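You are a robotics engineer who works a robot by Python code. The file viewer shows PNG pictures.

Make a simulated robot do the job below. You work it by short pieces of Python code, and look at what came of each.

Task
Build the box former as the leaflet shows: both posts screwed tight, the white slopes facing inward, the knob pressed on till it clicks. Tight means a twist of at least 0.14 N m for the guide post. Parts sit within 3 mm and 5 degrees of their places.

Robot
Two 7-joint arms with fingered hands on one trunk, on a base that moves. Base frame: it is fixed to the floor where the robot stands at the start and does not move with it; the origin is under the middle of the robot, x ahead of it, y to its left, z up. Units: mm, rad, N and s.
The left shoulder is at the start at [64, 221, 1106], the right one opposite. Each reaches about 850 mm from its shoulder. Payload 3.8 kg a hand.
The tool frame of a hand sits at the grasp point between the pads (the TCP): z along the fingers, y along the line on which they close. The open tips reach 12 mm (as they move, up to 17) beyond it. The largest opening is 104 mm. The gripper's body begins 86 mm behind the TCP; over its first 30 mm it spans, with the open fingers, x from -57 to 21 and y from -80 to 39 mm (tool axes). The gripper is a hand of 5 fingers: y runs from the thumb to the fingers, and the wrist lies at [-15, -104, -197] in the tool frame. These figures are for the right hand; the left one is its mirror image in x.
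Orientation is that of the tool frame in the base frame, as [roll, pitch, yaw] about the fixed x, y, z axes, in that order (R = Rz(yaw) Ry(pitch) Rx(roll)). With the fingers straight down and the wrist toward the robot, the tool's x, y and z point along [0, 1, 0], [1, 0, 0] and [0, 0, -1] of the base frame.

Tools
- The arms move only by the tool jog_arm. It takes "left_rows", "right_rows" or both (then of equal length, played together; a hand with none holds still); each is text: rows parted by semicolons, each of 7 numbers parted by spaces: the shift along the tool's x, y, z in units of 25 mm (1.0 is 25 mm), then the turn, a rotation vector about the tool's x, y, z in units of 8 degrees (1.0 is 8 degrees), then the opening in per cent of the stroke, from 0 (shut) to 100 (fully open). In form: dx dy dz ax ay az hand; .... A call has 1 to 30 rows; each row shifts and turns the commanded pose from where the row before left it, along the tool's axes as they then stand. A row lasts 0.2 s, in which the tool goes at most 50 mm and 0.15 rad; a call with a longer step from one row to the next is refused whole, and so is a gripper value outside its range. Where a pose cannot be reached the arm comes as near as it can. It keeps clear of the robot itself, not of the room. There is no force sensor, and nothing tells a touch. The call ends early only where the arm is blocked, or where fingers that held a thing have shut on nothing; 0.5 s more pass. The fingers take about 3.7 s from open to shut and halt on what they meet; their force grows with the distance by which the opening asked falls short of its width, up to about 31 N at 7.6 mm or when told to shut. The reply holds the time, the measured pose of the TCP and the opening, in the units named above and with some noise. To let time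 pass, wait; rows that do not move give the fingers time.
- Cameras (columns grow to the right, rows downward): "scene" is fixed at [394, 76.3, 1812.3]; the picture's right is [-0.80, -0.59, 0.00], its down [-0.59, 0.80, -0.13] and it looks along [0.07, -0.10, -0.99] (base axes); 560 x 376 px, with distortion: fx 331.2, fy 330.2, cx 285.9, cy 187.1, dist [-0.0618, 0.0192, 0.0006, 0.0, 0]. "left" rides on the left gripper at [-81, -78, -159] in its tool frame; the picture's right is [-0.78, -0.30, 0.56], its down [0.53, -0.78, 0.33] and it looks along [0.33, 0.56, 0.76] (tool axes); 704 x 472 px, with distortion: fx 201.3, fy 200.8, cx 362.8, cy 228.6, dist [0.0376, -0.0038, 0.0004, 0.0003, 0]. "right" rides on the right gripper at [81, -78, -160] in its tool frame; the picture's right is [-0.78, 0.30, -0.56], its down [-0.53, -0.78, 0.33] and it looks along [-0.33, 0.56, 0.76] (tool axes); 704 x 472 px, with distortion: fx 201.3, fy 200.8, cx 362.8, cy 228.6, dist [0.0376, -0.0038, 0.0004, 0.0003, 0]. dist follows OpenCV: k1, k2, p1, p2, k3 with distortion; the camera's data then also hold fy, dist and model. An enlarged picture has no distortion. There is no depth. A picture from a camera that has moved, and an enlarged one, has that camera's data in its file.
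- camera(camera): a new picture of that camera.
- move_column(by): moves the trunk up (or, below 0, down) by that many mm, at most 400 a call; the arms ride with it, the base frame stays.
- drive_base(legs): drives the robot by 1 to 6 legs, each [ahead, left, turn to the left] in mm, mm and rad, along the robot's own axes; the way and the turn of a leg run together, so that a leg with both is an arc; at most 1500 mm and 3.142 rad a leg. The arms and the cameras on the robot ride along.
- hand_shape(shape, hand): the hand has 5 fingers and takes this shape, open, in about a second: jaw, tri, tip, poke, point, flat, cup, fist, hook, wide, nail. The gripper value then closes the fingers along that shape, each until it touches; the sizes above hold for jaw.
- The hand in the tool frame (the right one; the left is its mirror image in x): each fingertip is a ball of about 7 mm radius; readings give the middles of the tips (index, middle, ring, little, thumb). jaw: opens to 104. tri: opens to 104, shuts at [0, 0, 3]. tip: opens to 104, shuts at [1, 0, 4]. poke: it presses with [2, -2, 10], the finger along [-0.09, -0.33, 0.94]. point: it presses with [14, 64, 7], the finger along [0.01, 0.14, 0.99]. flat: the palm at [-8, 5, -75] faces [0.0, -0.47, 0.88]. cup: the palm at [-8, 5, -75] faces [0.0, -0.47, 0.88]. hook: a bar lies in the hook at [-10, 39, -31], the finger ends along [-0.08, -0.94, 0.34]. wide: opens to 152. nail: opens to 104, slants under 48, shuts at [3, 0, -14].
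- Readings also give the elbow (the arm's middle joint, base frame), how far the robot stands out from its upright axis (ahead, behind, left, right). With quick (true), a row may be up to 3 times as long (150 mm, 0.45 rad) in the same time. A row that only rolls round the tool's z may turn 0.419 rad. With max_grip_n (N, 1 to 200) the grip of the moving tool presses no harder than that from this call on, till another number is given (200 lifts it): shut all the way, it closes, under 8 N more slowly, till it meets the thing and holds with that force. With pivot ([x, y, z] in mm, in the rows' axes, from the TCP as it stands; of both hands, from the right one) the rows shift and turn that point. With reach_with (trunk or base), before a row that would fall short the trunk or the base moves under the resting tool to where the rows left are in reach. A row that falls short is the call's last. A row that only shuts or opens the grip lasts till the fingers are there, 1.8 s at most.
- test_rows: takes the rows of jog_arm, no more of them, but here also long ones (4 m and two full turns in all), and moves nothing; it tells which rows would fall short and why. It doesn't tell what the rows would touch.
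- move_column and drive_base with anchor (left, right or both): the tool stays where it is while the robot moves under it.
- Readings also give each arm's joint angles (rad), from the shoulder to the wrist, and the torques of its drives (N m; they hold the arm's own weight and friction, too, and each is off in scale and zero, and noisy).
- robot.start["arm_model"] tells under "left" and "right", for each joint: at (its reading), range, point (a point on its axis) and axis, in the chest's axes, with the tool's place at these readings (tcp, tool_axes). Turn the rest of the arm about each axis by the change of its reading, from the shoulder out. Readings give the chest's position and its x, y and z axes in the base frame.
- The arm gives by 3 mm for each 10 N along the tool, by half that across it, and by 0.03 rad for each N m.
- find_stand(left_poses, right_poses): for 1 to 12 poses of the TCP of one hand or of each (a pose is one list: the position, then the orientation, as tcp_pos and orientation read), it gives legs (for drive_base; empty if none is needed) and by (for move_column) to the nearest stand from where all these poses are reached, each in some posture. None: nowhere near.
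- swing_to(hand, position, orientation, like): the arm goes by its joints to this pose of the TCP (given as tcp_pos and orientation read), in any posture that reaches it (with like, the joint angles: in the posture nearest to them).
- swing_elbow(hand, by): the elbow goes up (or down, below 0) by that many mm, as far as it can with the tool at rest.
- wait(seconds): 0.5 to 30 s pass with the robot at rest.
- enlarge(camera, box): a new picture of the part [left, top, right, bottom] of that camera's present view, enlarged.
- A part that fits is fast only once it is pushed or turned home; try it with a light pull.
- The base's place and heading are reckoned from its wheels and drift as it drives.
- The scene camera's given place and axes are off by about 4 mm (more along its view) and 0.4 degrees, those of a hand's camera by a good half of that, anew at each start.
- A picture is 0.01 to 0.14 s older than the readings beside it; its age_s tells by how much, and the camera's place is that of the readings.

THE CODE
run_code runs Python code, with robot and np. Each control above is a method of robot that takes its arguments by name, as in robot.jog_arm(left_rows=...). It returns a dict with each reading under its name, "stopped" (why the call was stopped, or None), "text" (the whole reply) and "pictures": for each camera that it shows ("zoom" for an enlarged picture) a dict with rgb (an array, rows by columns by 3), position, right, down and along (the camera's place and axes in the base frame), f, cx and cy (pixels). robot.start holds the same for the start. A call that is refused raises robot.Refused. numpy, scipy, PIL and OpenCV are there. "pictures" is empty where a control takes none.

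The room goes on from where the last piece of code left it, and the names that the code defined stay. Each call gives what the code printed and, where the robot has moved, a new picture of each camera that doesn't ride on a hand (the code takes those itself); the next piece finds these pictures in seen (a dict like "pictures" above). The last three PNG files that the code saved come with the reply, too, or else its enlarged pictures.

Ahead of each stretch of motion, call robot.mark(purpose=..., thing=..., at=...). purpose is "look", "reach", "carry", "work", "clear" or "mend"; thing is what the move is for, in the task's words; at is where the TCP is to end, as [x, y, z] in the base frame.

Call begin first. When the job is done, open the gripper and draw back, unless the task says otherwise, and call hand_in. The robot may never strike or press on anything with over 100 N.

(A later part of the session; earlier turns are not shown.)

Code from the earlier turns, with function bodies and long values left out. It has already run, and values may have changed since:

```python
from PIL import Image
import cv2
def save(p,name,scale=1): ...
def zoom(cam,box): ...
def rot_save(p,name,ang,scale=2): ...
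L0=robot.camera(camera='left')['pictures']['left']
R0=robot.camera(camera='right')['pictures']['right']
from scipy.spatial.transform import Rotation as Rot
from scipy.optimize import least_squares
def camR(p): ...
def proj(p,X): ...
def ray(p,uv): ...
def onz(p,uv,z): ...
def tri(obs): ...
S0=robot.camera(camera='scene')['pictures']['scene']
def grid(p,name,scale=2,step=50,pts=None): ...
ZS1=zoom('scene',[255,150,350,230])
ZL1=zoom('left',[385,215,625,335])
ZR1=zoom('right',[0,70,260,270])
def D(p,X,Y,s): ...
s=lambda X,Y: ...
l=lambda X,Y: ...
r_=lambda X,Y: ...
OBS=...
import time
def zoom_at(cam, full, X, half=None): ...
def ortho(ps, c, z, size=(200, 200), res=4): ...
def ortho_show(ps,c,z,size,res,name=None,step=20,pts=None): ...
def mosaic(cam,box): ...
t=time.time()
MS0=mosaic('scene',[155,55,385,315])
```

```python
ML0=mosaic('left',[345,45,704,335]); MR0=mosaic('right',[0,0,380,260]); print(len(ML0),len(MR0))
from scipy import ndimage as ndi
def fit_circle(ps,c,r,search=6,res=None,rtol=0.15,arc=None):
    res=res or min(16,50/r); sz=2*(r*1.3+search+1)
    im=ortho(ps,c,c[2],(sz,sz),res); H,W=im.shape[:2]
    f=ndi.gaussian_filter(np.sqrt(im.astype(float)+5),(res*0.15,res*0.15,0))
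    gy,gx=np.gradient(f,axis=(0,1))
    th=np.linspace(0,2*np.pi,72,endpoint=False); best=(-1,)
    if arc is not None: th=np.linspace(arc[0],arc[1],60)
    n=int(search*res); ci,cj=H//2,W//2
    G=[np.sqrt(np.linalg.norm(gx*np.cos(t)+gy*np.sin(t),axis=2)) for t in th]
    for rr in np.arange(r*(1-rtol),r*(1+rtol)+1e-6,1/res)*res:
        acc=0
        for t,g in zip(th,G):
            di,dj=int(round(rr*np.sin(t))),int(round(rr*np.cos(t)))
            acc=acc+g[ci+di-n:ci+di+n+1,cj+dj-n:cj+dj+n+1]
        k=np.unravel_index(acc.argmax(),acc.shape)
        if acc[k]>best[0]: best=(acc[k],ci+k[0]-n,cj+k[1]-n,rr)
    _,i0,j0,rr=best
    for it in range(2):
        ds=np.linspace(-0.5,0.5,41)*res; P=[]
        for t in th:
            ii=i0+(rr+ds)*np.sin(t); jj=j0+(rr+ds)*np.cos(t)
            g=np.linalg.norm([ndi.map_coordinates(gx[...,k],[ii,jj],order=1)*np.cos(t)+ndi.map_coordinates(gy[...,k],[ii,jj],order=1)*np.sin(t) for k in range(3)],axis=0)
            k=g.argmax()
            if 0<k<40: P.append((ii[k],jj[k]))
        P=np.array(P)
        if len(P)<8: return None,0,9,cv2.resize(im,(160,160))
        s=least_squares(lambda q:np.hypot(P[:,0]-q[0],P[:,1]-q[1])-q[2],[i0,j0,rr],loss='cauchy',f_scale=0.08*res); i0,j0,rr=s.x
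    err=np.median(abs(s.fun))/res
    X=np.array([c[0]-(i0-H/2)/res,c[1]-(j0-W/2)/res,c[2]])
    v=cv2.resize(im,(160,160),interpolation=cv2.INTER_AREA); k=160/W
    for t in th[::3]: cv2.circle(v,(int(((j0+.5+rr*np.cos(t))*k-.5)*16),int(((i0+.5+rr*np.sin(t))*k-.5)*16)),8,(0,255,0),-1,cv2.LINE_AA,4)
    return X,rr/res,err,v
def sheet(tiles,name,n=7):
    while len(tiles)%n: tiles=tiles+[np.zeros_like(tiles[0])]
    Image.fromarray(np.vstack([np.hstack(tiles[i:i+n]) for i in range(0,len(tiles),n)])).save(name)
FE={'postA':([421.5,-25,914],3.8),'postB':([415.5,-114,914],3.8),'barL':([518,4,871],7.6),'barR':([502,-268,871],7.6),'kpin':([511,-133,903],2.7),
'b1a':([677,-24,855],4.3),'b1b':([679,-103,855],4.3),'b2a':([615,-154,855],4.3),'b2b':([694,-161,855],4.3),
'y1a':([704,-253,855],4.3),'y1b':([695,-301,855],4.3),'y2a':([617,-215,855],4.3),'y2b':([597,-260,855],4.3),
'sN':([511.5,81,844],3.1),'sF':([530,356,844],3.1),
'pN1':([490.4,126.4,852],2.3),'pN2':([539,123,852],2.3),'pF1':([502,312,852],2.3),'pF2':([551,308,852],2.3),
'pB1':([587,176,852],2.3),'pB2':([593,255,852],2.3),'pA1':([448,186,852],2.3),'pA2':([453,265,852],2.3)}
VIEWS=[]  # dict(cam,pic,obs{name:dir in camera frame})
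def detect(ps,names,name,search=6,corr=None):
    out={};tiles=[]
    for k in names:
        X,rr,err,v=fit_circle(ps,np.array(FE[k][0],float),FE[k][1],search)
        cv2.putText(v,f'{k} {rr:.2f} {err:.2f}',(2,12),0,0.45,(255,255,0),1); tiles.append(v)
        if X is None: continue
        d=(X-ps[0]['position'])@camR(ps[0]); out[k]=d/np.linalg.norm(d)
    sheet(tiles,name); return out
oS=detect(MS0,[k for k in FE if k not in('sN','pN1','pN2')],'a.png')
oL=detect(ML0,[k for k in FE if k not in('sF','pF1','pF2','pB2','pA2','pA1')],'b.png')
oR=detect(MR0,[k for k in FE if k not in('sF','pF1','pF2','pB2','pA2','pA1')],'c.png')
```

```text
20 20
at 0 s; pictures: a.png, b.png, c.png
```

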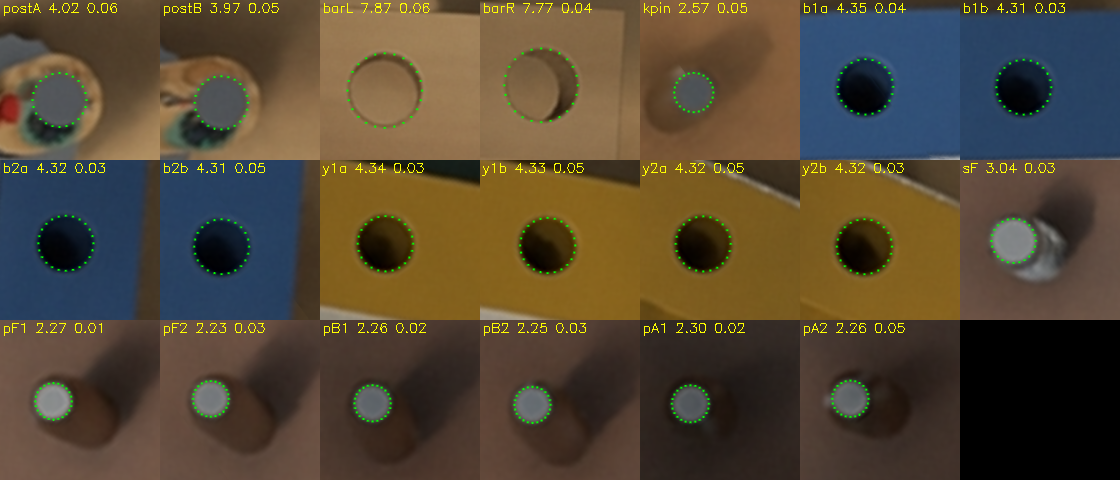

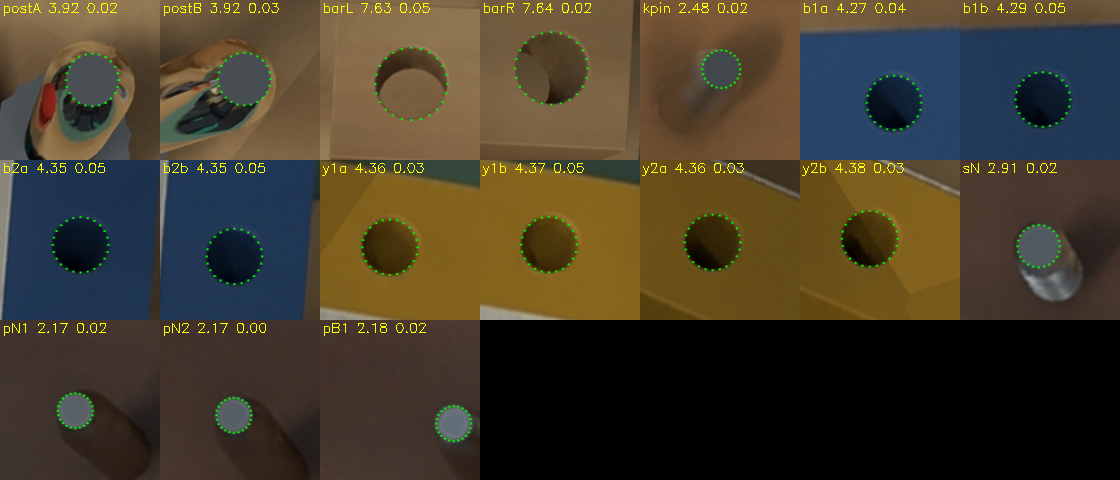

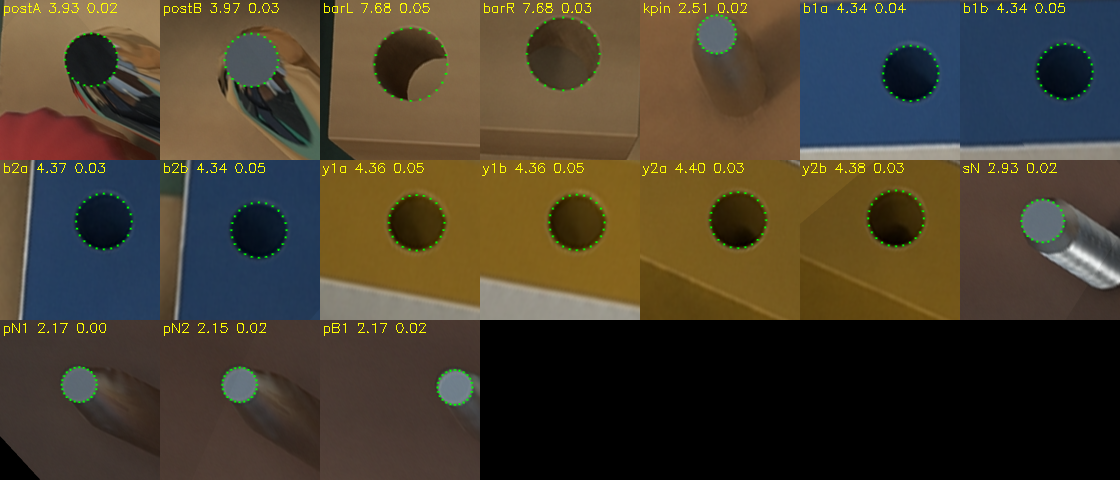

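```python
def addview(cam,p,obs,tcp=None): VIEWS.append(dict(cam=cam,pos=np.array(p['position'],float),R=camR(p),obs=obs,tcp=None if tcp is None else np.array(tcp,float)))
VIEWS.clear()
addview('scene',S0,oS); addview('left',L0,oL,robot.start['left_tcp_pos']); addview('right',R0,oR,robot.start['right_tcp_pos'])
CAMS=['scene','left','right']; CAL={c:np.zeros(6) for c in CAMS}
ZG=[['postA','postB'],['barL','barR'],['b1a','b1b','b2a','b2b','y1a','y1b','y2a','y2b']]
PL=np.array([520.5,218,np.radians(-4),138,93,24.7,70,39.6,844,852.])
def platepts(q):
    cx,cy,a,s,yy,yx,bx,by,zs,zp=q; R=np.array([[np.cos(a),-np.sin(a)],[np.sin(a),np.cos(a)]])
    L={'sN':(0,-s,zs),'sF':(0,s,zs),'pN1':(-yx,-yy,zp),'pN2':(yx,-yy,zp),'pF1':(-yx,yy,zp),'pF2':(yx,yy,zp),'pB1':(bx,-by,zp),'pB2':(bx,by,zp),'pA1':(-bx,-by,zp),'pA2':(-bx,by,zp)}
    return {k:np.r_[R@np.array(v[:2])+[cx,cy],v[2]] for k,v in L.items()}
def bundle(verbose=True,extra=None):
    global PL,COV
    pk=list(platepts(PL)); names=sorted({k for v in VIEWS for k in v['obs']}-set(pk))
    hv=[i for i,v in enumerate(VIEWS) if v['cam']!='scene']
    x0=np.r_[np.concatenate([CAL[c] for c in CAMS]),PL,np.concatenate([FE[k][0] for k in names]),np.zeros(6*len(hv))]
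    def unpack(x):
        cal={c:x[6*i:6*i+6] for i,c in enumerate(CAMS)}; P=platepts(x[18:28])
        for i,k in enumerate(names): P[k]=x[28+3*i:31+3*i]
        return cal,P,x[28+3*len(names):].reshape(-1,6)
    def f(x,rep=False):
        cal,P,nz=unpack(x); r=[]
        for i,v in enumerate(VIEWS):
            c=cal[v['cam']]; pos=v['pos']+v['R']@c[:3]; R=v['R']@Rot.from_rotvec(c[3:]*1e-3).as_matrix()
            if i in hv:
                n=nz[hv.index(i)]; Q=Rot.from_rotvec(n[3:]*1e-3).as_matrix(); pos=v['tcp']+Q@(pos-v['tcp'])+n[:3]; R=Q@R
            v['fit']=(pos,R)
            ks=list(v['obs']); d=(np.array([P[k] for k in ks])-pos)@R; e=np.cross(d,np.array([v['obs'][k] for k in ks]))
            if rep: 
                en=np.linalg.norm(e,axis=1); print(i,v['cam'],len(ks),'rms %.2f'%np.sqrt((en**2).mean()),'worst',ks[en.argmax()],'%.2f'%en.max(), nz[hv.index(i)] if i in hv else '')
            r.append(e.ravel()/0.08)
        r.append(cal['scene']/[3,3,6,5,5,5])
        for c in('left','right'): r.append(cal[c]/[1.7,1.7,2.5,3,3,3])
        r.append((nz/[.25,.25,.25,1,1,1]).ravel())
        for g in ZG:
            g=[k for k in g if k in P]; z=np.array([P[k][2] for k in g]); r.append((z-z.mean())/0.05)
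        if extra: r.append(extra(cal,P))
        return np.concatenate(r)
    s=least_squares(f,x0,x_scale='jac'); cal,P,nz=unpack(s.x); f(s.x,verbose)
    sd=np.sqrt(np.diag(np.linalg.pinv(s.jac.T@s.jac)))
    CAL.update(cal); PL=s.x[18:28].copy()
    for k in P: FE[k]=(P[k].copy(),FE[k][1])
    for i,c in enumerate(CAMS): print(c,cal[c],'+-',sd[6*i:6*i+6])
    print('plate',PL,np.degrees(PL[2]),'+-',sd[18:21],sd[26])
    if verbose:
        for i,k in enumerate(names): print(k,P[k],sd[28+3*i:31+3*i])
bundle()
def fix(p,cam):
    q=dict(p); R=camR(p); c=CAL[cam]; q['position']=np.array(p['position'])+R@c[:3]; R=R@Rot.from_rotvec(c[3:]*1e-3).as_matrix(); q['right'],q['down'],q['along']=R.T; return q
def fixs(ps,cam): return [fix(p,cam) for p in ps]
```

```text
0 scene 20 rms 0.06 worst barL 0.11 
1 left 17 rms 0.04 worst b1b 0.08 [ 0.04 -0.    0.05  0.49  0.18 -0.03]
2 right 17 rms 0.05 worst y2b 0.11 [-0.04  0.   -0.04  0.01 -0.31  0.08]
scene [ 0.33  0.12  4.13  6.5  -2.35 -4.02] +- [1.78 1.67 4.42 1.7  1.34 2.  ]
left [-1.81 -2.26 -1.64 -1.17 -3.51  3.33] +- [1.29 1.19 1.64 1.63 1.36 1.76]
right [-1.74  1.99  1.07  1.46  0.12  0.63] +- [1.3  1.38 1.7  1.59 1.41 1.73]
plate [525.05 220.79  -0.07 136.04  90.01  24.83  70.14  39.76 836.63 843.52] -3.8950264890575688 +- [2.07 2.69 0.  ] 3.7117254651610727
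b1a [683.24 -25.47 846.91] [3.02 1.46 3.64]
b1b [ 685.59 -104.85  846.88] [3.04 1.41 3.64]
b2a [ 621.97 -156.7   846.89] [2.61 1.46 3.64]
b2b [ 701.13 -162.91  846.88] [3.16 1.55 3.64]
barL [521.35   3.25 866.9 ] [1.97 1.43 3.49]
barR [ 507.63 -268.7   866.88] [1.95 1.93 3.49]
kpin [ 514.74 -132.78  902.84] [1.92 1.32 3.23]
postA [423.73 -25.98 910.89] [1.5  1.29 3.17]
postB [ 417.66 -115.28  910.88] [1.48 1.25 3.17]
y1a [ 712.3  -256.23  846.92] [3.26 1.97 3.64]
y1b [ 703.21 -305.07  846.91] [3.21 2.25 3.64]
y2a [ 624.19 -217.82  846.89] [2.64 1.71 3.64]
y2b [ 603.97 -263.31  846.92] [2.52 1.94 3.64]
at 0 s; pictures: none, as the robot has not moved
```

```python
def camof(p): 
    return 'scene' if p['position'][2]>1700 else ('left' if p is ZL1 else 'right')
for k,v in OBS.items():
    print(k,*tri([(fix(p,camof(p)),uv) for p,uv in v]))
ZL2=zoom('left',[405,45,625,195]); grid(ZL2,'a.png',1.6)
ZR2=zoom('right',[210,80,380,215]); grid(ZR2,'b.png',1.6)
ZS2=zoom('scene',[325,30,465,150]); grid(ZS2,'c.png',2)
```

```text
postA_top [423.58 -26.12 911.57] [0.13, 0.11, 0.19]
postB_top [ 417.68 -115.25  911.26] [0.11, 0.04, 0.14]
postA_col [422.96 -25.93 832.55] [0.88, 0.72, 0.17]
postB_col [ 417.38 -115.55  831.51] [0.58, 0.55, 0.57]
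knob [416.02  23.78 846.68] [0.43, 0.42, 0.05]
hole1 [521.23   3.14 867.61] [0.2, 0.14, 0.09]
matc [378.72  51.92 818.98] [2.36, 3.01, 0.85]
barc1 [538.42  18.93 867.05] [0.44, 0.11, 0.34]
barc2 [504.82  20.25 866.94] [0.47, 0.84, 0.71]
punchc [460.96 -53.46 854.89] [0.34, 0.64, 0.31]
stud1 [514.79  84.3  837.61] [0.21, 0.21]
platec1 [612.08  61.1  823.55] [0.4, 0.4]
platec2 [416.5   74.32 824.91] [0.16, 0.16]
pin [493.69 132.   844.44] [0.0, 0.0]
at 0 s; pictures: a.png, b.png, c.png
```

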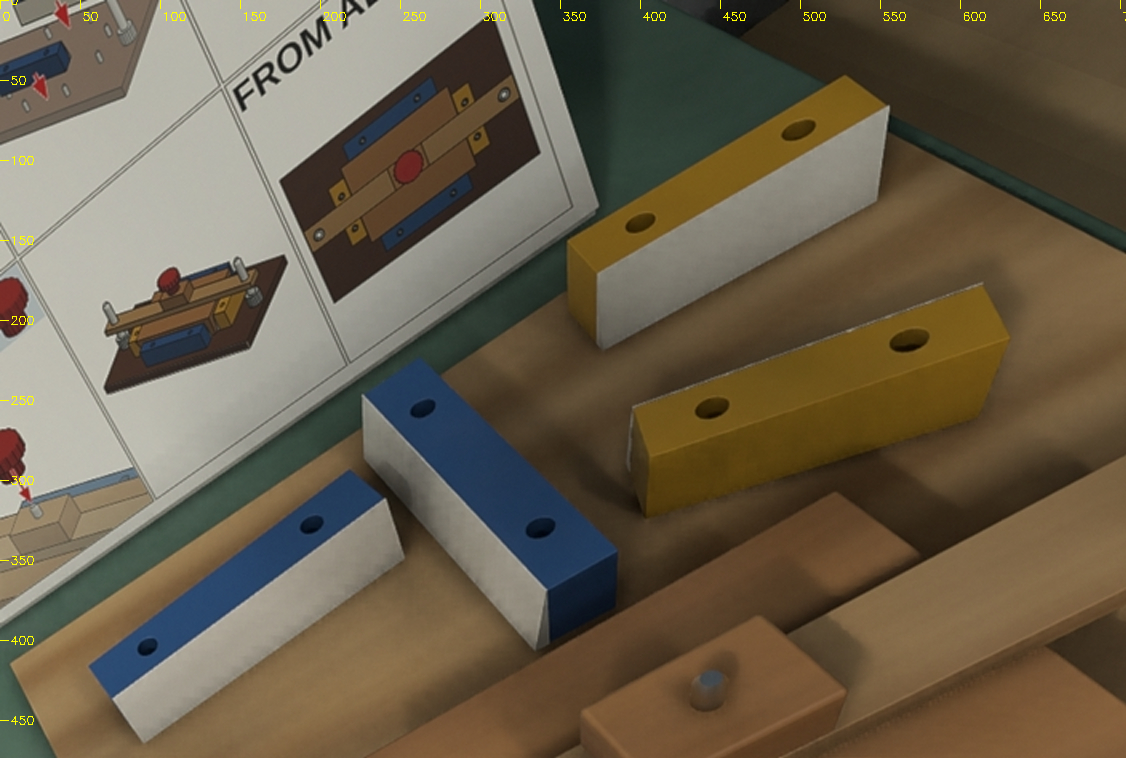

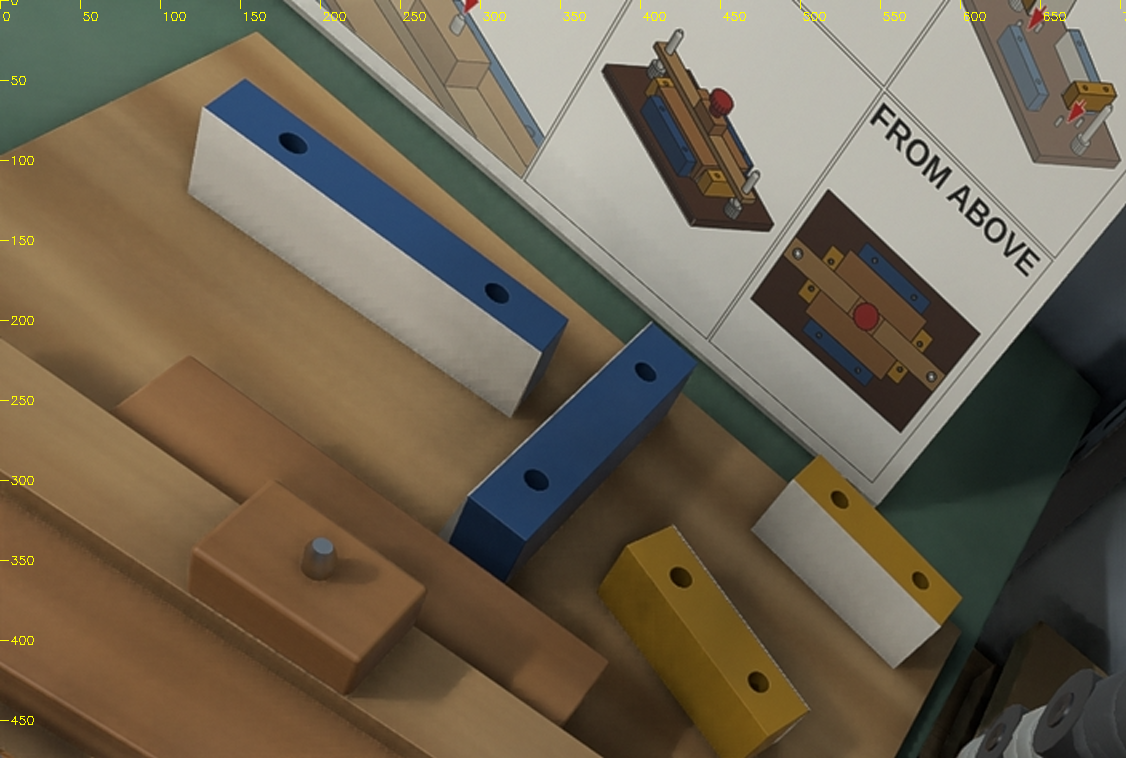

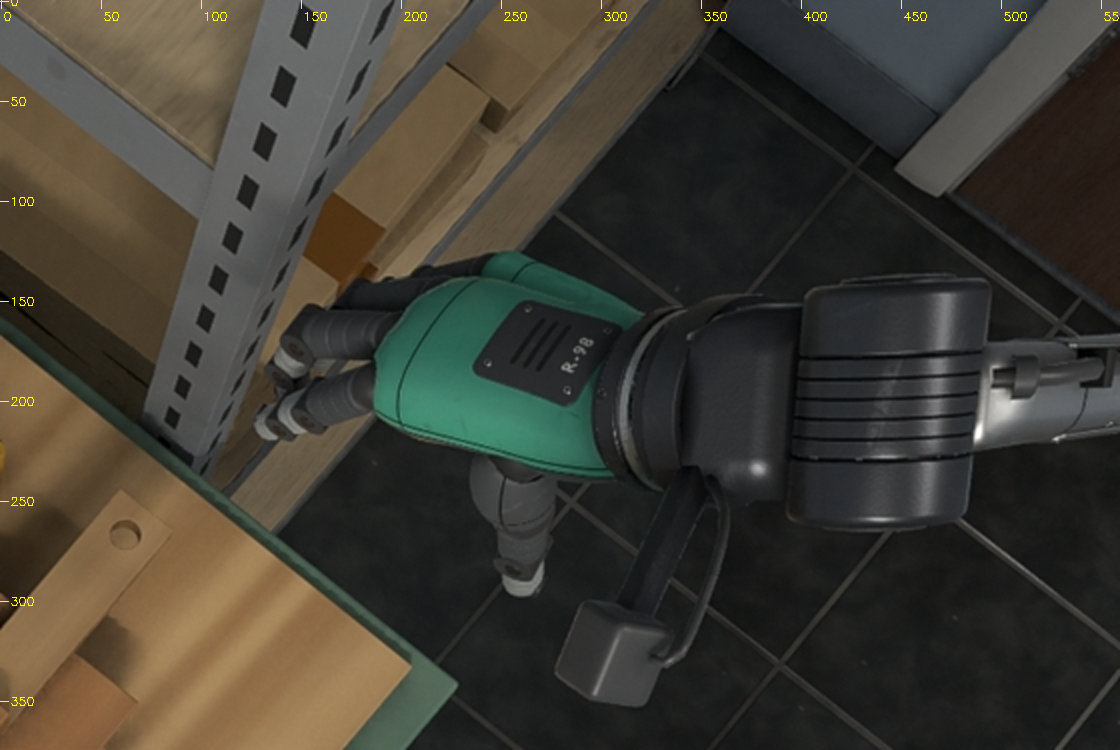

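```python
fl=fix(ZL2,'left'); fr=fix(ZR2,'right')
l=lambda X,Y:D(fl,X,Y,1.6); r_=lambda X,Y:D(fr,X,Y,1.6)
for k,v in {'mat corner':[l(11,663),r_(257,32)],'b1 top back L':[l(89,665),r_(245,79)],'b1 top front L':[l(112,698),r_(203,108)],'b1 bot front L':[l(144,743),r_(188,192)],
 'b1 top back R':[l(352,471),r_(568,320)],'b1 top front R':[l(386,499),r_(541,352)],'b1 bot front R':[l(405,557),r_(511,418)],
 'b2 top near W':[l(546,589),r_(468,496)],'b2 top near E':[l(617,551),r_(528,541)],'b2 top far W':[l(363,394),r_(652,322)],
 'y1 top back L':[l(568,239),r_(819,455)],'y1 top fr L':[l(597,272),r_(794,479)],'y1 bot fr L':[l(602,349),r_(752,530)],'y1 top fr R':[l(889,106),r_(940,624)],'y1 bot fr R':[l(877,199),r_(893,668)],'y1 top back R':[l(846,75),r_(962,598)],
 'boss FL':[l(581,713),r_(274,480)],'boss FR':[l(761,616),r_(426,591)],'boss NR':[l(846,690),r_(356,661)],'punch FR':[l(836,492),r_(608,662)]}.items(): print(k,*tri(v))
Sf=fix(S0,'scene'); Lf=fix(L0,'left'); Rf=fix(R0,'right')
print('leaflet BL',tri([(Sf,(170,169)),D(Lf,553,289,1.5),D(Rf,301,59,1.5)]))
print('leaflet TL',tri([(Sf,(90,108)),D(Lf,438,146,1.5)]))
print('leaflet BR',tri([(Sf,(260,73)),D(Lf,780,127,1.5),D(Rf,532,255,1.5)]))
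fz=fix(ZS2,'scene')
for uv in [(143,415),(192,465),(400,0),(345,0),(458,685)]:
    print(uv,[onz(fz,D(fz,*uv,2)[1],z) for z in (600,810,1000,1100,1200)])
for uv in [(1056,97),(1056,228),(690,280),(735,335),(503,385)]:
    o,d=ray(Rf,D(Rf,*uv,1.5)[1]); print(uv,[o+d*(y-o[1])/d[1] for y in(-350,-400,-450)])
print([ (np.degrees(np.arctan2(*ray(fz,D(fz,*uv,2)[1])[1][1::-1]))) for uv in [(143,415),(192,465),(400,0),(345,0),(255,0)]])
```

```text
mat corner [754.66  30.1  811.67] [0.11, 0.11]
b1 top back L [693.7   -1.   847.31] [0.03, 0.03]
b1 top front L [671.04  -0.98 846.54] [0.12, 0.12]
b1 bot front L [665.08  -1.39 812.03] [0.22, 0.22]
b1 top back R [ 696.04 -129.33  847.66] [0.45, 0.45]
b1 top front R [ 673.25 -129.91  848.08] [0.26, 0.26]
b1 bot front R [ 669.35 -130.63  811.31] [0.07, 0.07]
b2 top near W [ 598.33 -143.05  846.94] [0.32, 0.32]
b2 top near E [ 597.4  -167.03  845.43] [0.31, 0.31]
b2 top far W [ 726.53 -153.12  847.17] [0.1, 0.1]
y1 top back L [ 726.71 -239.07  847.39] [0.6, 0.6]
y1 top fr L [ 705.05 -235.14  846.87] [0.13, 0.13]
y1 bot fr L [ 700.45 -234.42  810.51] [0.21, 0.21]
y1 top fr R [ 686.45 -321.1   849.15] [0.2, 0.2]
y1 bot fr R [ 682.04 -321.11  812.73] [0.37, 0.37]
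y1 top back R [ 710.88 -326.69  847.03] [0.16, 0.16]
boss FL [ 532.12 -109.39  888.88] [0.42, 0.42]
boss FR [ 528.8  -157.84  889.68] [0.0, 0.0]
boss NR [ 497.12 -155.65  890.39] [0.37, 0.37]
punch FR [ 567.12 -212.47  855.05] [0.13, 0.13]
leaflet BL (array([798.24, 137.33, 801.64]), [1.71, 3.69, 2.27])
leaflet TL (array([ 944.24,  125.31, 1066.64]), [2.4, 2.4])
leaflet BR (array([ 764.23, -279.09,  815.54]), [3.23, 3.18, 6.02])
(143, 415) [array([ 577.51, -437.68,  600.  ]), array([ 545.61, -348.43,  810.  ]), array([ 516.75, -267.68, 1000.  ]), array([ 501.56, -225.19, 1100.  ]), array([ 486.37, -182.69, 1200.  ])]
(192, 465) [array([ 533.12, -429.19,  600.  ]), array([ 508.93, -341.42,  810.  ]), array([ 487.05, -262.01, 1000.  ]), array([ 475.53, -220.21, 1100.  ]), array([ 464.02, -178.42, 1200.  ])]
(400, 0) [array([ 608.78, -770.13,  600.  ]), array([ 571.44, -623.1 ,  810.  ]), array([ 537.66, -490.07, 1000.  ]), array([ 519.88, -420.05, 1100.  ]), array([ 502.1 , -350.04, 1200.  ])]
(345, 0) [array([ 637.74, -748.63,  600.  ]), array([ 595.37, -605.33,  810.  ]), array([ 557.04, -475.69, 1000.  ]), array([ 536.86, -407.45, 1100.  ]), array([ 516.68, -339.22, 1200.  ])]
(458, 685) [array([ 316.18, -411.36,  600.  ]), array([ 329.7 , -326.69,  810.  ]), array([ 341.94, -250.08, 1000.  ]), array([ 348.37, -209.76, 1100.  ]), array([ 354.81, -169.44, 1200.  ])]
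(1056, 97) [array([ 538.61, -350.  , 1254.54]), array([ 608.66, -400.  , 1270.36]), array([ 678.72, -450.  , 1286.19])]
(1056, 228) [array([ 471.37, -350.  , 1232.98]), array([ 518.82, -400.  , 1241.56]), array([ 566.27, -450.  , 1250.15])]
(690, 280) [array([ 545.19, -350.  , 1100.48]), array([ 617.46, -400.  , 1064.52]), array([ 689.73, -450.  , 1028.56])]
(735, 335) [array([ 471.08, -350.  , 1132.1 ]), array([ 518.43, -400.  , 1106.77]), array([ 565.78, -450.  , 1081.44])]
(503, 385) [array([ 531.34, -350.  ,  771.09]), array([ 598.95, -400.  ,  624.4 ]), array([ 666.56, -450.  ,  477.7 ])]
[np.float64(-70.33046356679861), np.float64(-74.5946522069358), np.float64(-75.75188731982114), np.float64(-73.52771654692243), np.float64(-69.74935531343912)]
at 0 s; pictures: none, as the robot has not moved
```

```python
RD=np.array([[0,1,0],[1,0,0],[0,0,-1.]])
def Rz(a): return Rot.from_euler('z',a,degrees=True).as_matrix()
def Ry(a): return Rot.from_euler('y',a,degrees=True).as_matrix()
def Rx(a): return Rot.from_euler('x',a,degrees=True).as_matrix()
def ori(psi,lean=0,pitch=0): return Rz(psi)@RD@Rx(pitch)@Ry(lean)
def rpy(R): return list(Rot.from_matrix(R).as_euler('xyz'))
def meas(r,h): return np.array(r[h+'_tcp_pos'],float),Rot.from_euler('xyz',r[h+'_orientation']).as_matrix()
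LAST=robot.start
CMD={h:[*meas(LAST,h),100.] for h in('left','right')}
def row(p0,R0,p1,R1,g):
    d=R0.T@(p1-p0)/25; a=np.degrees(Rot.from_matrix(R0.T@R1).as_rotvec())/8
    return ' '.join('%.5f'%v for v in np.r_[d,a])+' %.2f'%g
def rows_of(h,poses):
    p,R,g=CMD[h]; out=[]
    for q in poses: out.append(row(p,R,np.array(q[0],float),q[1],q[2])); p,R=np.array(q[0],float),q[1]
    return '; '.join(out)
def test(h,poses):
    poses=[(q[0],q[1],q[2] if len(q)>2 else 50) for q in poses]
    try: r=robot.test_rows(**{h+'_rows':rows_of(h,poses)}); return r['text']
    except robot.Refused as e: return 'REFUSED '+str(e)
sF=FE['sF'][0]; sN=FE['sN'][0]; print(sF,sN)
for h,s in(('left',sF),('left',sN),('right',sN)):
    P=[s[0],s[1],890]
    print(h,P)
    print(' +',test(h,[(P,ori(a)) for a in range(0,200,10)]))
    print(' -',test(h,[(P,ori(-a)) for a in range(0,200,10)]))
```

```text
[534.29 356.52 836.63] [515.8   85.06 836.63]
left [np.float64(534.2863581031011), np.float64(356.5164563594252), 890]
 + left hand would fall short: row 18, 19, 20 (row 18: joint 3, 7 at its end (1 is at the shoulder); short by 2.0 mm and 0.105 rad; another posture of the arm reaches the last pose; with reach_with the robot looks for a place from which the rows are in reach)
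left fingertips at the last pose, as now bent (base frame): [[476.0, 353.0, 888.0], [478.0, 336.0, 887.0], [480.0, 319.0, 891.0], [485.0, 305.0, 910.0], [592.0, 368.0, 889.0]]
 - left hand would fall short: row 20 (row 20: joint 6, 7 at its end (1 is at the shoulder); short by 2.0 mm and 0.07 rad; another posture of the arm reaches the last pose; with reach_with the robot looks for a place from which the rows are in reach)
left fingertips at the last pose, as now bent (base frame): [[478.0, 373.0, 888.0], [474.0, 357.0, 887.0], [470.0, 340.0, 891.0], [470.0, 325.0, 910.0], [592.0, 347.0, 889.0]]
left [np.float64(515.8040626168511), np.float64(85.06111942570064), 890]
 + left hand would fall short: row 15, 16, 17, 18, 19, 20 (row 15: joint 3, 7 at its end (1 is at the shoulder); short by 2.0 mm and 0.087 rad; another posture of the arm reaches the last pose; with reach_with the robot looks for a place from which the rows are in reach)
left fingertips at the last pose, as now bent (base frame): [[458.0, 82.0, 888.0], [460.0, 65.0, 887.0], [462.0, 48.0, 891.0], [467.0, 33.0, 910.0], [574.0, 96.0, 889.0]]
 - every row is in reach
left fingertips at the last pose, as now bent (base frame): [[460.0, 102.0, 888.0], [456.0, 85.0, 887.0], [452.0, 69.0, 891.0], [452.0, 53.0, 910.0], [574.0, 76.0, 889.0]]
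right [np.float64(515.8040626168511), np.float64(85.06111942570064), 890]
 + right hand would fall short: row 1, 2, 3, 4, 5, 6, 7, 8, 9, 10, 11, 12, 13, 14, 15, 16, 17, 18, 19, 20 (row 1: joint 1, 2 at its end (1 is at the shoulder); short by 118.0 mm and 0.0 rad; no clear posture reaches the last pose from here; it does with the base 0.0 mm ahead and 100.0 to the left and the trunk moved by -150.0; it does with the tool turned by [0.436, -0.297, 0.0] rad about the base axes; with reach_with the robot looks for a place from which the rows are in reach)
right fingertips at the last pose, as now bent (base frame): [[460.0, 69.0, 887.0], [456.0, 86.0, 886.0], [453.0, 103.0, 890.0], [452.0, 118.0, 909.0], [574.0, 95.0, 888.0]]
 - right hand would fall short: row 1, 2, 3, 4, 5, 6, 7, 8, 9, 10, 11, 12, 13, 14, 15, 16, 17, 18, 19, 20 (row 1: joint 1, 2 at its end (1 is at the shoulder); short by 118.0 mm and 0.0 rad; the last pose is in reach with the trunk moved by -50.0 mm; with reach_with the robot looks for a place from which the rows are in reach)
right fingertips at the last pose, as now bent (base frame): [[458.0, 89.0, 887.0], [460.0, 106.0, 886.0], [463.0, 123.0, 890.0], [467.0, 137.0, 909.0], [574.0, 75.0, 888.0]]
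at 0 s; pictures: scene
```

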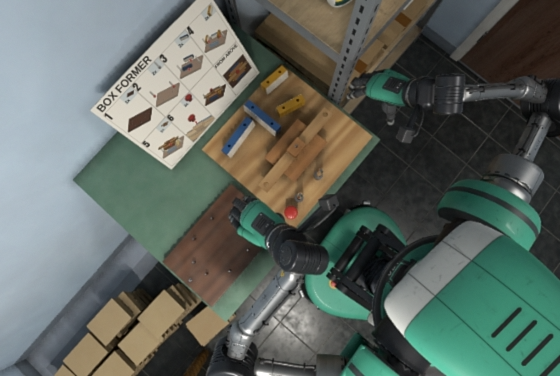

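```python
from scipy.spatial.transform import Slerp
LOG=[]
def plan(h,wps,v=38,w=0.13,blend=40,ease=True,nmin=1):
    # wps: list of (pos,R,grip); rounded corners, eased ends
    W=[(CMD[h][0].copy(),CMD[h][1],CMD[h][2])]+[(np.array(q[0],float),q[1],float(q[2])) for q in wps]
    T=[0]
    for a,b in zip(W,W[1:]):
        T.append(T[-1]+max(np.linalg.norm(b[0]-a[0])/v,Rot.from_matrix(a[1].T@b[1]).magnitude()/w,1e-3))
    T=np.array(T); sl=Slerp(T,Rot.from_matrix([q[1] for q in W])); P=np.array([q[0] for q in W])
    lin=lambda t:np.array([np.interp(t,T,P[:,k]) for k in range(3)])
    def pos(t):
        for i in range(1,len(W)-1):
            b=min(blend/v,(T[i]-T[i-1])/2,(T[i+1]-T[i])/2)
            if abs(t-T[i])<b:
                u=(t-T[i]+b)/(2*b); return (1-u)**2*lin(T[i]-b)+2*u*(1-u)*P[i]+u*u*lin(T[i]+b)
        return lin(t)
    n=max(nmin,int(np.ceil(T[-1])))
    while True:
        wt=np.array([min(1,(i+.7)/2.4,(n-i-.3)/2.4) if ease else 1 for i in range(n)])
        if wt.sum()>=T[-1]-1e-9: break
        n+=1
    ts=np.minimum(np.cumsum(wt)/wt.sum()*T[-1],T[-1])
    return [(pos(t),sl(t).as_matrix(),float(np.interp(t,T,[q[2] for q in W]))) for t in ts]
def status(h,r=None):
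    r=r or LAST; p,R=meas(r,h)
    print(h,'t',r['time'],'stop',r['stopped'],'pos',p,'err',p-CMD[h][0],'rot err mrad',1e3*Rot.from_matrix(R@CMD[h][1].T).as_rotvec(),'w',r[h+'_width'])
    print('   q',r[h+'_joint angles'],'tau',r[h+'_joint torques'],'elbow',r[h+'_elbow'],'chest',r['chest position'])
    print('   tips',r[h+'_fingertips'])
def play(P,quiet=False,**kw):
    global LAST
    n=max(len(v) for v in P.values()); P={h:v+[v[-1]]*(n-len(v)) for h,v in P.items()}
    for i in range(0,n,30):
        r=robot.jog_arm(**{h+'_rows':rows_of(h,v[i:i+30]) for h,v in P.items()},**kw); LAST=r
        for h,v in P.items():
            q=v[i:i+30][-1]; CMD[h]=[np.array(q[0],float),q[1],q[2]]
        LOG.append(({h:list(CMD[h]) for h in CMD},{k:v for k,v in r.items() if k!='pictures'}))
        if r['stopped']:
            print(r['text']); break
    if not quiet:
        for h in P: status(h)
    return r
def go(h,wps,kw={},**k): return play({h:plan(h,wps,**k)},**kw)
def mark(purpose,thing,at): robot.mark(purpose=purpose,thing=thing,at=[float(round(x,1)) for x in at])
pA=FE['postA'][0]; tgt=np.array([pA[0],pA[1],965.])
print(test('left',[(tgt,ori(50)),(tgt-[0,0,100],ori(50)),(tgt-[0,0,30],ori(50)),([sF[0],sF[1],930],ori(130)),([sF[0],sF[1],885],ori(130))]+[([sF[0],sF[1],885],ori(a)) for a in range(110,-160,-20)]))
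mark('reach','guide post',tgt)
r=robot.hand_shape(shape='tri',hand='left'); LAST=r; status('left')
r=go('left',[(tgt,ori(50),42)]); print(r['text']); print(r['pictures'].keys())
L1=robot.camera(camera='left')['pictures']['left']; grid(fix(L1,'left'),'a.png',1.6,pts=[v[0] for v in FE.values()])
```

```text
every row is in reach
left fingertips at the last pose, as now bent (base frame): [[481.0, 333.0, 883.0], [488.0, 318.0, 882.0], [496.0, 303.0, 886.0], [506.0, 292.0, 905.0], [585.0, 387.0, 884.0]]
left t 0.9 stop None pos [ 451.7   79.2 1078.1] err [-0.1  0.   0. ] rot err mrad [-0.  0.  2.] w 102.0
   q [1.642, 0.602, -0.895, 2.128, 1.105, -2.011, 1.206] tau [12.76, -0.94, 5.78, -1.24, -0.98, 0.57, -0.14] elbow [318.6, 368.0, 1095.1] chest [24.4, 0.5, 1112.4]
   tips [[-7.8, 57.4, 3.5], [8.4, 58.4, 4.0], [23.8, -7.8, -50.1], [35.5, -8.6, -55.4], [0.1, -58.7, 3.1]]
left t 3.2 stop None pos [424.1 -24.3 965. ] err [0.37 1.68 0.  ] rot err mrad [ 5.45 -0.66 -1.47] w 46.3
   q [2.086, 0.134, -1.67, 1.822, 1.482, -1.97, 2.466] tau [12.5, 0.78, 6.86, -2.81, -0.82, -0.64, -0.18] elbow [342.8, 230.9, 1195.2] chest [25.8, -0.8, 1112.5]
   tips [[-9.2, 29.1, 5.0], [9.1, 29.1, 3.4], [25.3, -6.9, -55.2], [36.4, -6.8, -62.4], [0.0, -31.6, 3.2]]
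time: 3.2
left_tcp_pos: [424.1, -24.3, 965.0]
left_orientation: [3.137, -0.003, 2.442]
left_width: 46.3
left_shape: tri
left_fingertips: [[-9.2, 29.1, 5.0], [9.1, 29.1, 3.4], [25.3, -6.9, -55.2], [36.4, -6.8, -62.4], [0.0, -31.6, 3.2]]
left_joint angles: [2.086, 0.134, -1.67, 1.822, 1.482, -1.97, 2.466]
left_joint torques: [12.5, 0.78, 6.86, -2.81, -0.82, -0.64, -0.18]
left_elbow: [342.8, 230.9, 1195.2]
right_tcp_pos: [409.7, -283.1, 1049.6]
right_orientation: [-3.141, 0.0, 1.572]
right_width: 103.8
right_shape: jaw
right_fingertips: [[5.8, 58.4, 3.4], [-10.5, 59.3, 4.6], [-27.7, 57.8, 0.9], [-43.1, 56.8, -18.5], [-0.2, -58.3, 1.9]]
right_joint angles: [0.337, 1.578, 0.387, 2.372, 1.492, -1.489, 0.808]
right_joint torques: [6.37, 9.61, 6.53, -2.4, -0.5, 0.47, 0.0]
right_elbow: [90.5, -513.5, 1123.9]
left joints allow a turn about the tool's z of: [5.061, -1.222]
trunk travel left (down, up): [-188.0, 269.0]
robot x, y, heading: [-0.9, -0.8, -0.003]
stands out: [485.0, 316.0, 291.0, 580.0]
chest position: [25.8, -0.8, 1112.5]
chest axes: [[0.9819, 0.0, -0.1896], [0.0, 1.0, 0.0001], [0.1896, -0.0001, 0.9819]]
dict_keys([])
at 3 s; pictures: scene, a.png
```

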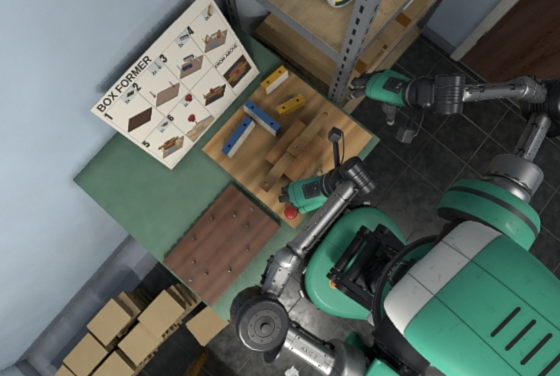

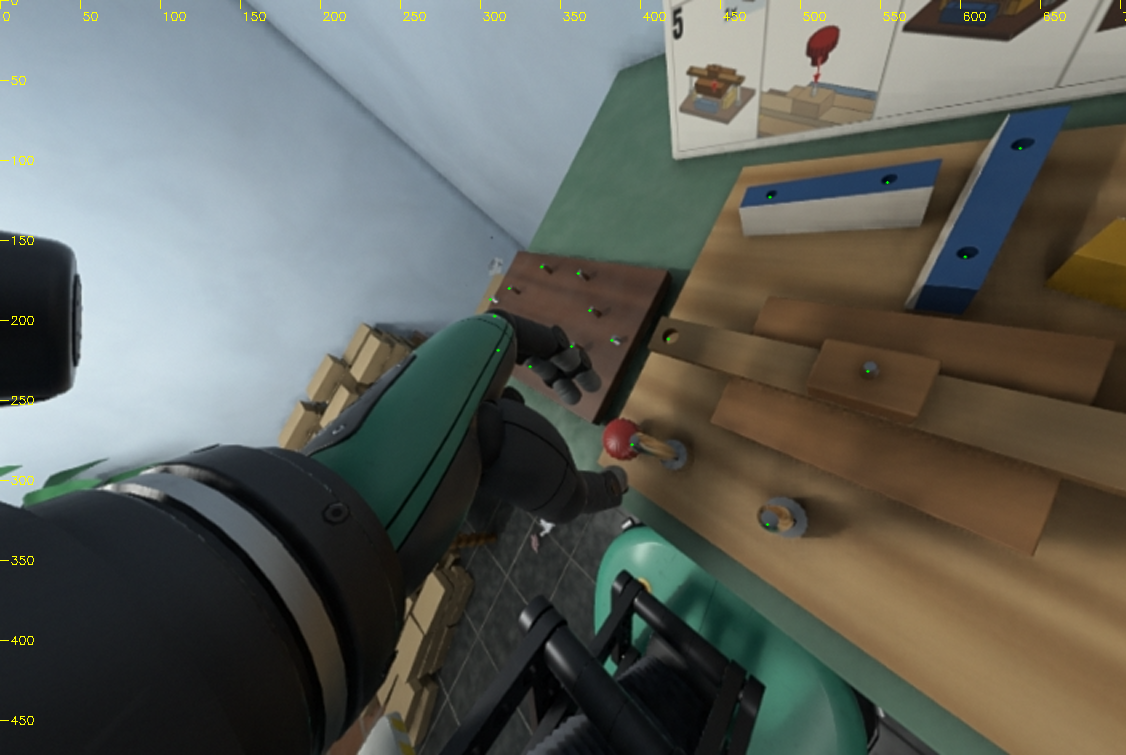

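```python
def shots(cam,pts,margin=14):
    full=robot.camera(camera=cam)['pictures'][cam]; ff=fix(full,cam); zs=[]
    h,w=full['rgb'].shape[:2]
    for X in pts:
        X=np.array(X,float); B=X+np.array([[1,1,0],[1,-1,0],[-1,1,0],[-1,-1,0]])*margin
        u=proj(ff,X)[0]
        if not(0<u[0]<w and 0<u[1]<h) or (X-ff['position'])@ff['along']<=0: continue
        if any((lambda uv:(uv>0).all() and (uv[:,0]<w-1).all() and (uv[:,1]<h-3).all())(proj(z,B)) for z in zs): continue
        zs.append(fix(zoom_at(cam,ff,B),cam))
    return full,zs
def look(cam,names,name,search=5):
    full,zs=shots(cam,[FE[k][0] for k in names])
    return full,detect(zs,names,name,search)
L1,o1=look('left',['postA','postB','barL','kpin','b1a','b1b','b2a','b2b','sN','pN2','pB1','pB2','pF2','sF'],'a.png')
S1,o2=look('scene',['sN','pN1','pN2'],'b.png')
```

```text
at 3 s; pictures: a.png, b.png
```

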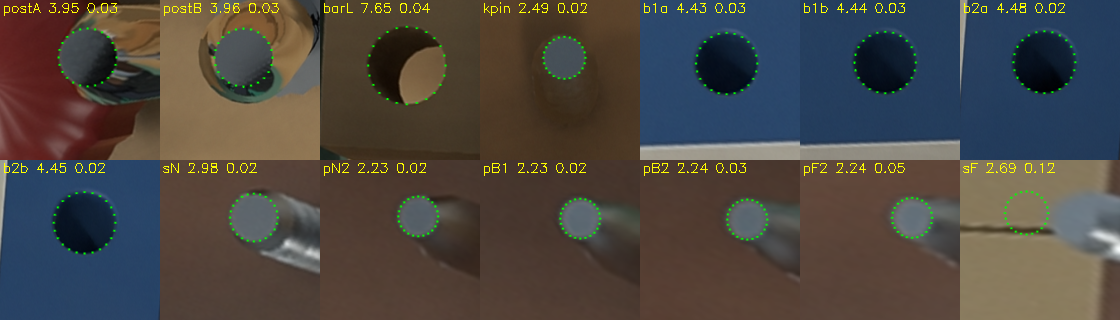

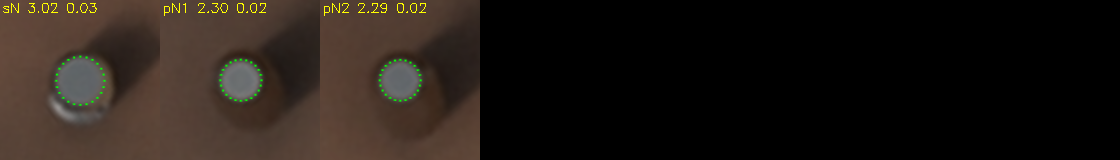

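```python
o1.pop('sF'); addview('left',L1,o1,LAST['left_tcp_pos']); VIEWS[0]['obs'].update(o2)
bundle()
p,R=meas(LAST,'left'); print(R.T@(L1['position']-p)); print(np.round(R.T@camR(L1),4).tolist())
p,R=meas(robot.start,'left'); print(R.T@(L0['position']-p)); print(np.round(R.T@camR(L0),4).tolist())
```

```text
0 scene 23 rms 0.07 worst barL 0.17 
1 left 17 rms 0.04 worst y2a 0.08 [ 0.12  0.01  0.   -0.35  0.39 -0.14]
2 right 17 rms 0.05 worst y2b 0.09 [-0.04  0.02 -0.05 -0.03 -0.39  0.14]
3 left 13 rms 0.05 worst barL 0.14 [-0.08 -0.05  0.05  0.81  0.44  0.17]
scene [-1.15  1.81 -1.64  6.39 -3.53 -4.72] +- [1.03 1.16 2.26 1.14 1.04 1.9 ]
left [-3.49 -0.92 -0.67 -1.37 -5.45  2.91] +- [0.91 0.73 1.16 1.34 0.98 1.59]
right [-2.64  1.84  1.26  2.36  0.08  0.33] +- [0.99 0.96 1.23 1.47 1.23 1.66]
plate [526.79 225.88  -0.07 137.44  90.94  25.08  70.85  40.16 832.55 839.52] -3.850809545207793 +- [0.65 0.78 0.  ] 1.7676905972852985
b1a [686.75 -22.69 843.03] [0.63 0.53 1.77]
b1b [ 689.18 -102.86  842.99] [0.66 0.6  1.77]
b2a [ 624.92 -155.27  843.  ] [0.59 0.64 1.77]
b2b [ 704.9  -161.49  842.99] [0.73 0.71 1.77]
barL [523.26   6.13 863.08] [0.45 0.43 1.72]
barR [ 509.57 -268.45  863.06] [0.66 0.88 1.72]
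kpin [ 516.57 -131.24  899.44] [0.49 0.55 1.67]
postA [424.59 -23.48 907.59] [0.55 0.47 1.64]
postB [ 418.55 -113.62  907.59] [0.59 0.56 1.64]
y1a [ 716.25 -255.69  843.03] [0.85 0.93 1.77]
y1b [ 707.1  -305.    843.02] [0.89 1.04 1.77]
y2a [ 627.22 -216.97  843.  ] [0.66 0.78 1.77]
y2b [ 606.83 -262.9   843.03] [0.69 0.88 1.77]
[ -80.71  -77.72 -158.5 ]
[[-0.7767, 0.5346, 0.3331], [-0.2963, -0.7767, 0.5558], [0.5558, 0.333, 0.7617]]
[ -79.52  -78.24 -159.07]
[[-0.7761, 0.534, 0.3355], [-0.2954, -0.7779, 0.5546], [0.5572, 0.3313, 0.7614]]
at 3 s; pictures: none, as the robot has not moved
```

```python
def ex(cal,P): return np.array([np.linalg.norm(P['pB1']-P['pB2'])-80,np.linalg.norm(P['b1a']-P['b1b'])-80,np.linalg.norm(P['b2a']-P['b2b'])-80,np.linalg.norm(P['pN1']-P['pN2'])-50])/0.1
bundle(extra=ex)
pA=FE['postA'][0]; tgt=np.array([pA[0],pA[1],pA[2]-45])-ori(50)@[0,1,0]
mark('reach','guide post',tgt)
r=go('left',[(tgt+[0,0,40],ori(50),32),(tgt,ori(50),26)],v=25)
def handview(h,name,pts=None,scale=1.6,c=(0,0,10),m=45):
    full=robot.camera(camera=h)['pictures'][h]; p,R=meas(LAST,h)
    B=p+(np.array(c)+m*np.vstack([np.eye(3),-np.eye(3)]))@R.T
    z=fix(zoom_at(h,fix(full,h),B),h); grid(z,name,scale,pts=pts); 
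    print('cam in tool',R.T@(full['position']-p),np.round(R.T@camR(full),4)[:,2]); return z
z=handview('left','a.png',pts=[pA,pA-[0,0,80]])
L2,o=look('left',['postA','postB','barL','kpin','b1a','b1b','b2a','b2b','sN','pN2','pB1','pB2','pF2','sF'],'b.png')
```

```text
0 scene 23 rms 0.07 worst barL 0.17 
1 left 17 rms 0.04 worst y2a 0.08 [ 0.13 -0.01 -0.13 -0.29  0.45 -0.15]
2 right 17 rms 0.05 worst y2b 0.09 [-0.03  0.03 -0.05 -0.05 -0.38  0.12]
3 left 13 rms 0.05 worst barL 0.14 [-0.1  -0.03  0.18  0.8   0.36  0.18]
scene [-1.31  1.65  0.15  6.46 -3.54 -4.71] +- [1.01 1.03 1.51 1.04 1.03 1.9 ]
left [-3.63 -1.26 -0.46 -1.28 -5.47  2.86] +- [0.9  0.65 1.14 1.33 0.98 1.59]
right [-2.89  1.18  1.43  2.49  0.08  0.38] +- [0.96 0.72 1.21 1.46 1.22 1.66]
plate [526.82 225.21  -0.07 137.05  90.68  25.01  70.65  40.03 833.58 840.54] -3.8513808152798177 +- [0.65 0.48 0.  ] 1.4682100766260553
b1a [686.33 -22.66 844.05] [0.47 0.52 1.48]
b1b [ 688.75 -102.61  844.01] [0.5  0.53 1.48]
b2a [ 624.67 -154.87  844.02] [0.53 0.48 1.48]
b2b [ 704.43 -161.07  844.01] [0.55 0.56 1.48]
barL [523.3    6.07 864.02] [0.45 0.43 1.46]
barR [ 509.65 -267.74  864.01] [0.66 0.5  1.46]
kpin [ 516.62 -130.91  900.28] [0.49 0.44 1.46]
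postA [424.91 -23.46 908.39] [0.45 0.47 1.45]
postB [ 418.88 -113.34  908.38] [0.49 0.48 1.45]
y1a [ 715.74 -255.01  844.05] [0.67 0.6  1.48]
y1b [ 706.61 -304.18  844.04] [0.74 0.62 1.48]
y2a [ 626.96 -216.39  844.02] [0.6  0.5  1.48]
y2b [ 606.63 -262.2   844.05] [0.66 0.51 1.48]
left t 5.1 stop None pos [426.1 -24.7 862.9] err [ 1.84 -0.48 -0.49] rot err mrad [ 5.45 -0.66 -3.47] w 27.2
   q [2.056, 0.059, -1.937, 1.824, 1.438, -1.721, 2.58] tau [12.77, 0.14, 6.41, -2.67, -0.67, -0.84, -0.12] elbow [348.0, 210.7, 1182.1] chest [25.4, 0.4, 1114.1]
   tips [[-7.5, 21.6, 3.8], [8.6, 20.0, 4.2], [25.3, -6.9, -55.2], [36.4, -6.8, -62.4], [-0.2, -23.5, 3.3]]
cam in tool [ -80.51  -76.67 -160.2 ] [0.34 0.56 0.76]
at 5 s; pictures: scene, a.png, b.png
```

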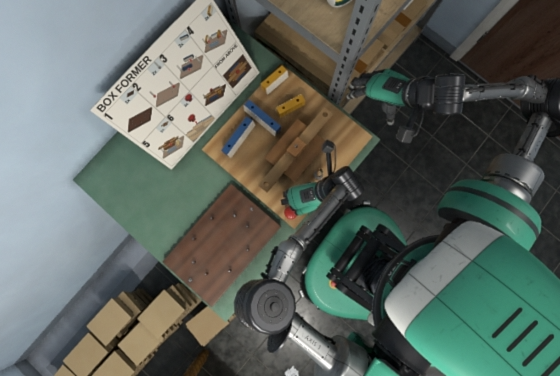

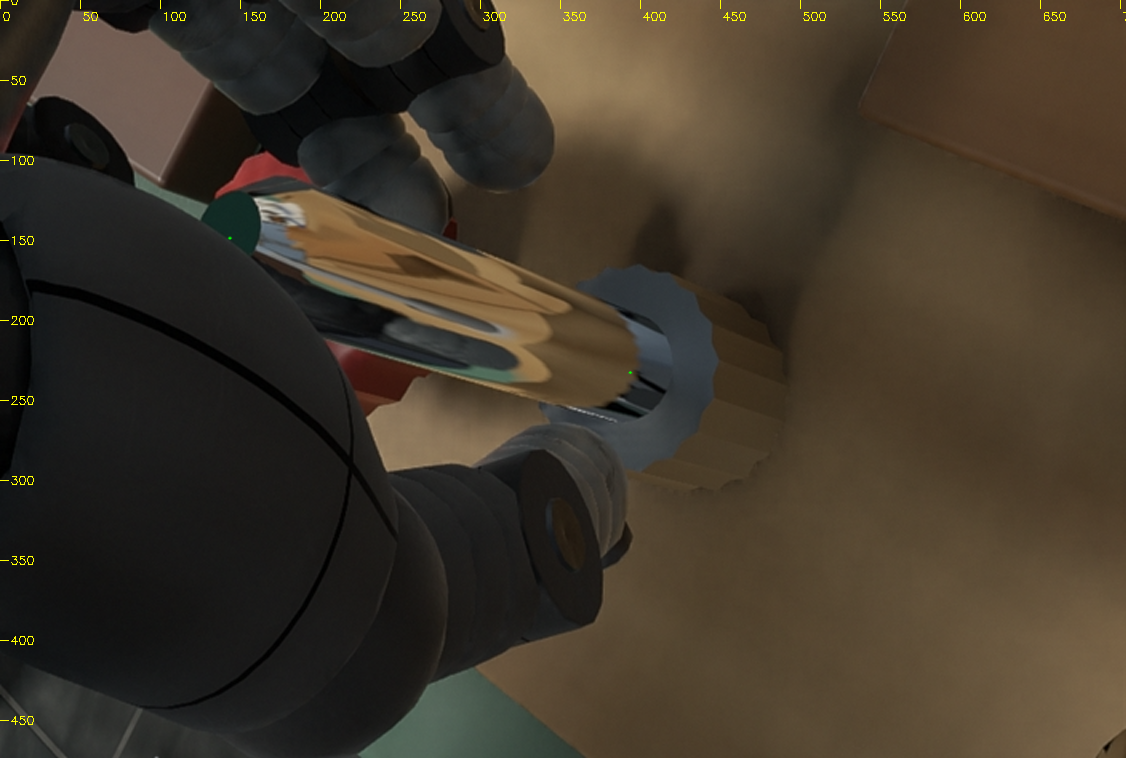

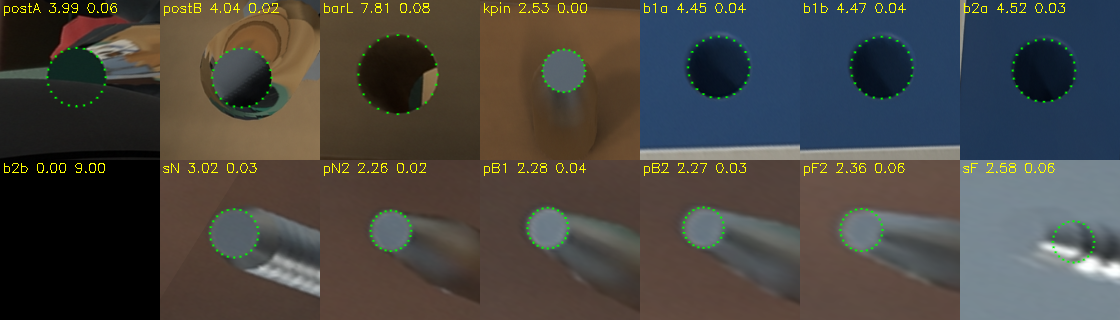

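```python
r=robot.camera(camera='left'); print(r.keys()); print(r['text']); print(r['pictures']['left']['position'],L2['position'])
r=robot.test_rows(left_rows='0 0 0 0 0 0 26'); print(r.keys()); print(r['text'])
def fk(h,r,q=None):
    m=robot.start['arm_model'][h]; q=np.array(r[h+'_joint angles'] if q is None else q)
    R=np.eye(3);t=np.zeros(3); pts=[]
    for a,p,ax,qi in zip(m['at'],m['point'],m['axis'],q):
        ax=np.array(ax)/np.linalg.norm(ax); p=np.array(p); pts.append(R@p+t)
        Q=Rot.from_rotvec(ax*(qi-a)).as_matrix(); t=t+R@(p-Q@p); R=R@Q
    C=np.array(r['chest axes']).T; c=np.array(r['chest position'])
    return C@(R@m['tcp']+t)+c, C@R@np.array(m['tool_axes']).T, np.array(pts)@C.T+c
for r in [robot.start]+[l[1] for l in LOG]:
    p,R,_=fk('left',r); pm,Rm=meas(r,'left'); print(p-pm,1e3*Rot.from_matrix(R@Rm.T).as_rotvec(),r['robot x, y, heading'])
```

```text
dict_keys(['stopped', 'text', 'taken', 'pictures'])
taken
[ 438.  -136.1 1022.5] [ 438.  -136.1 1022.5]
dict_keys(['stopped', 'text', 'every row is in reach', 'left fingertips at the last pose, as now bent (base frame)', 'pictures'])
every row is in reach
left fingertips at the last pose, as now bent (base frame): [[444.0, -13.0, 860.0], [430.0, -2.0, 860.0], [401.0, -13.0, 919.0], [392.0, -7.0, 926.0], [410.0, -41.0, 861.0]]
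[-0.53  0.88 -0.06] [1.14 0.95 1.68] [-0.9, -0.8, -0.003]
[ 0.23 -1.73  0.81] [ 0.57 -0.25 -1.26] [-0.9, -0.8, -0.003]
[0.39 1.17 0.99] [-0.13  1.67  1.27] [-0.9, -0.8, -0.003]
at 5 s; pictures: scene
```

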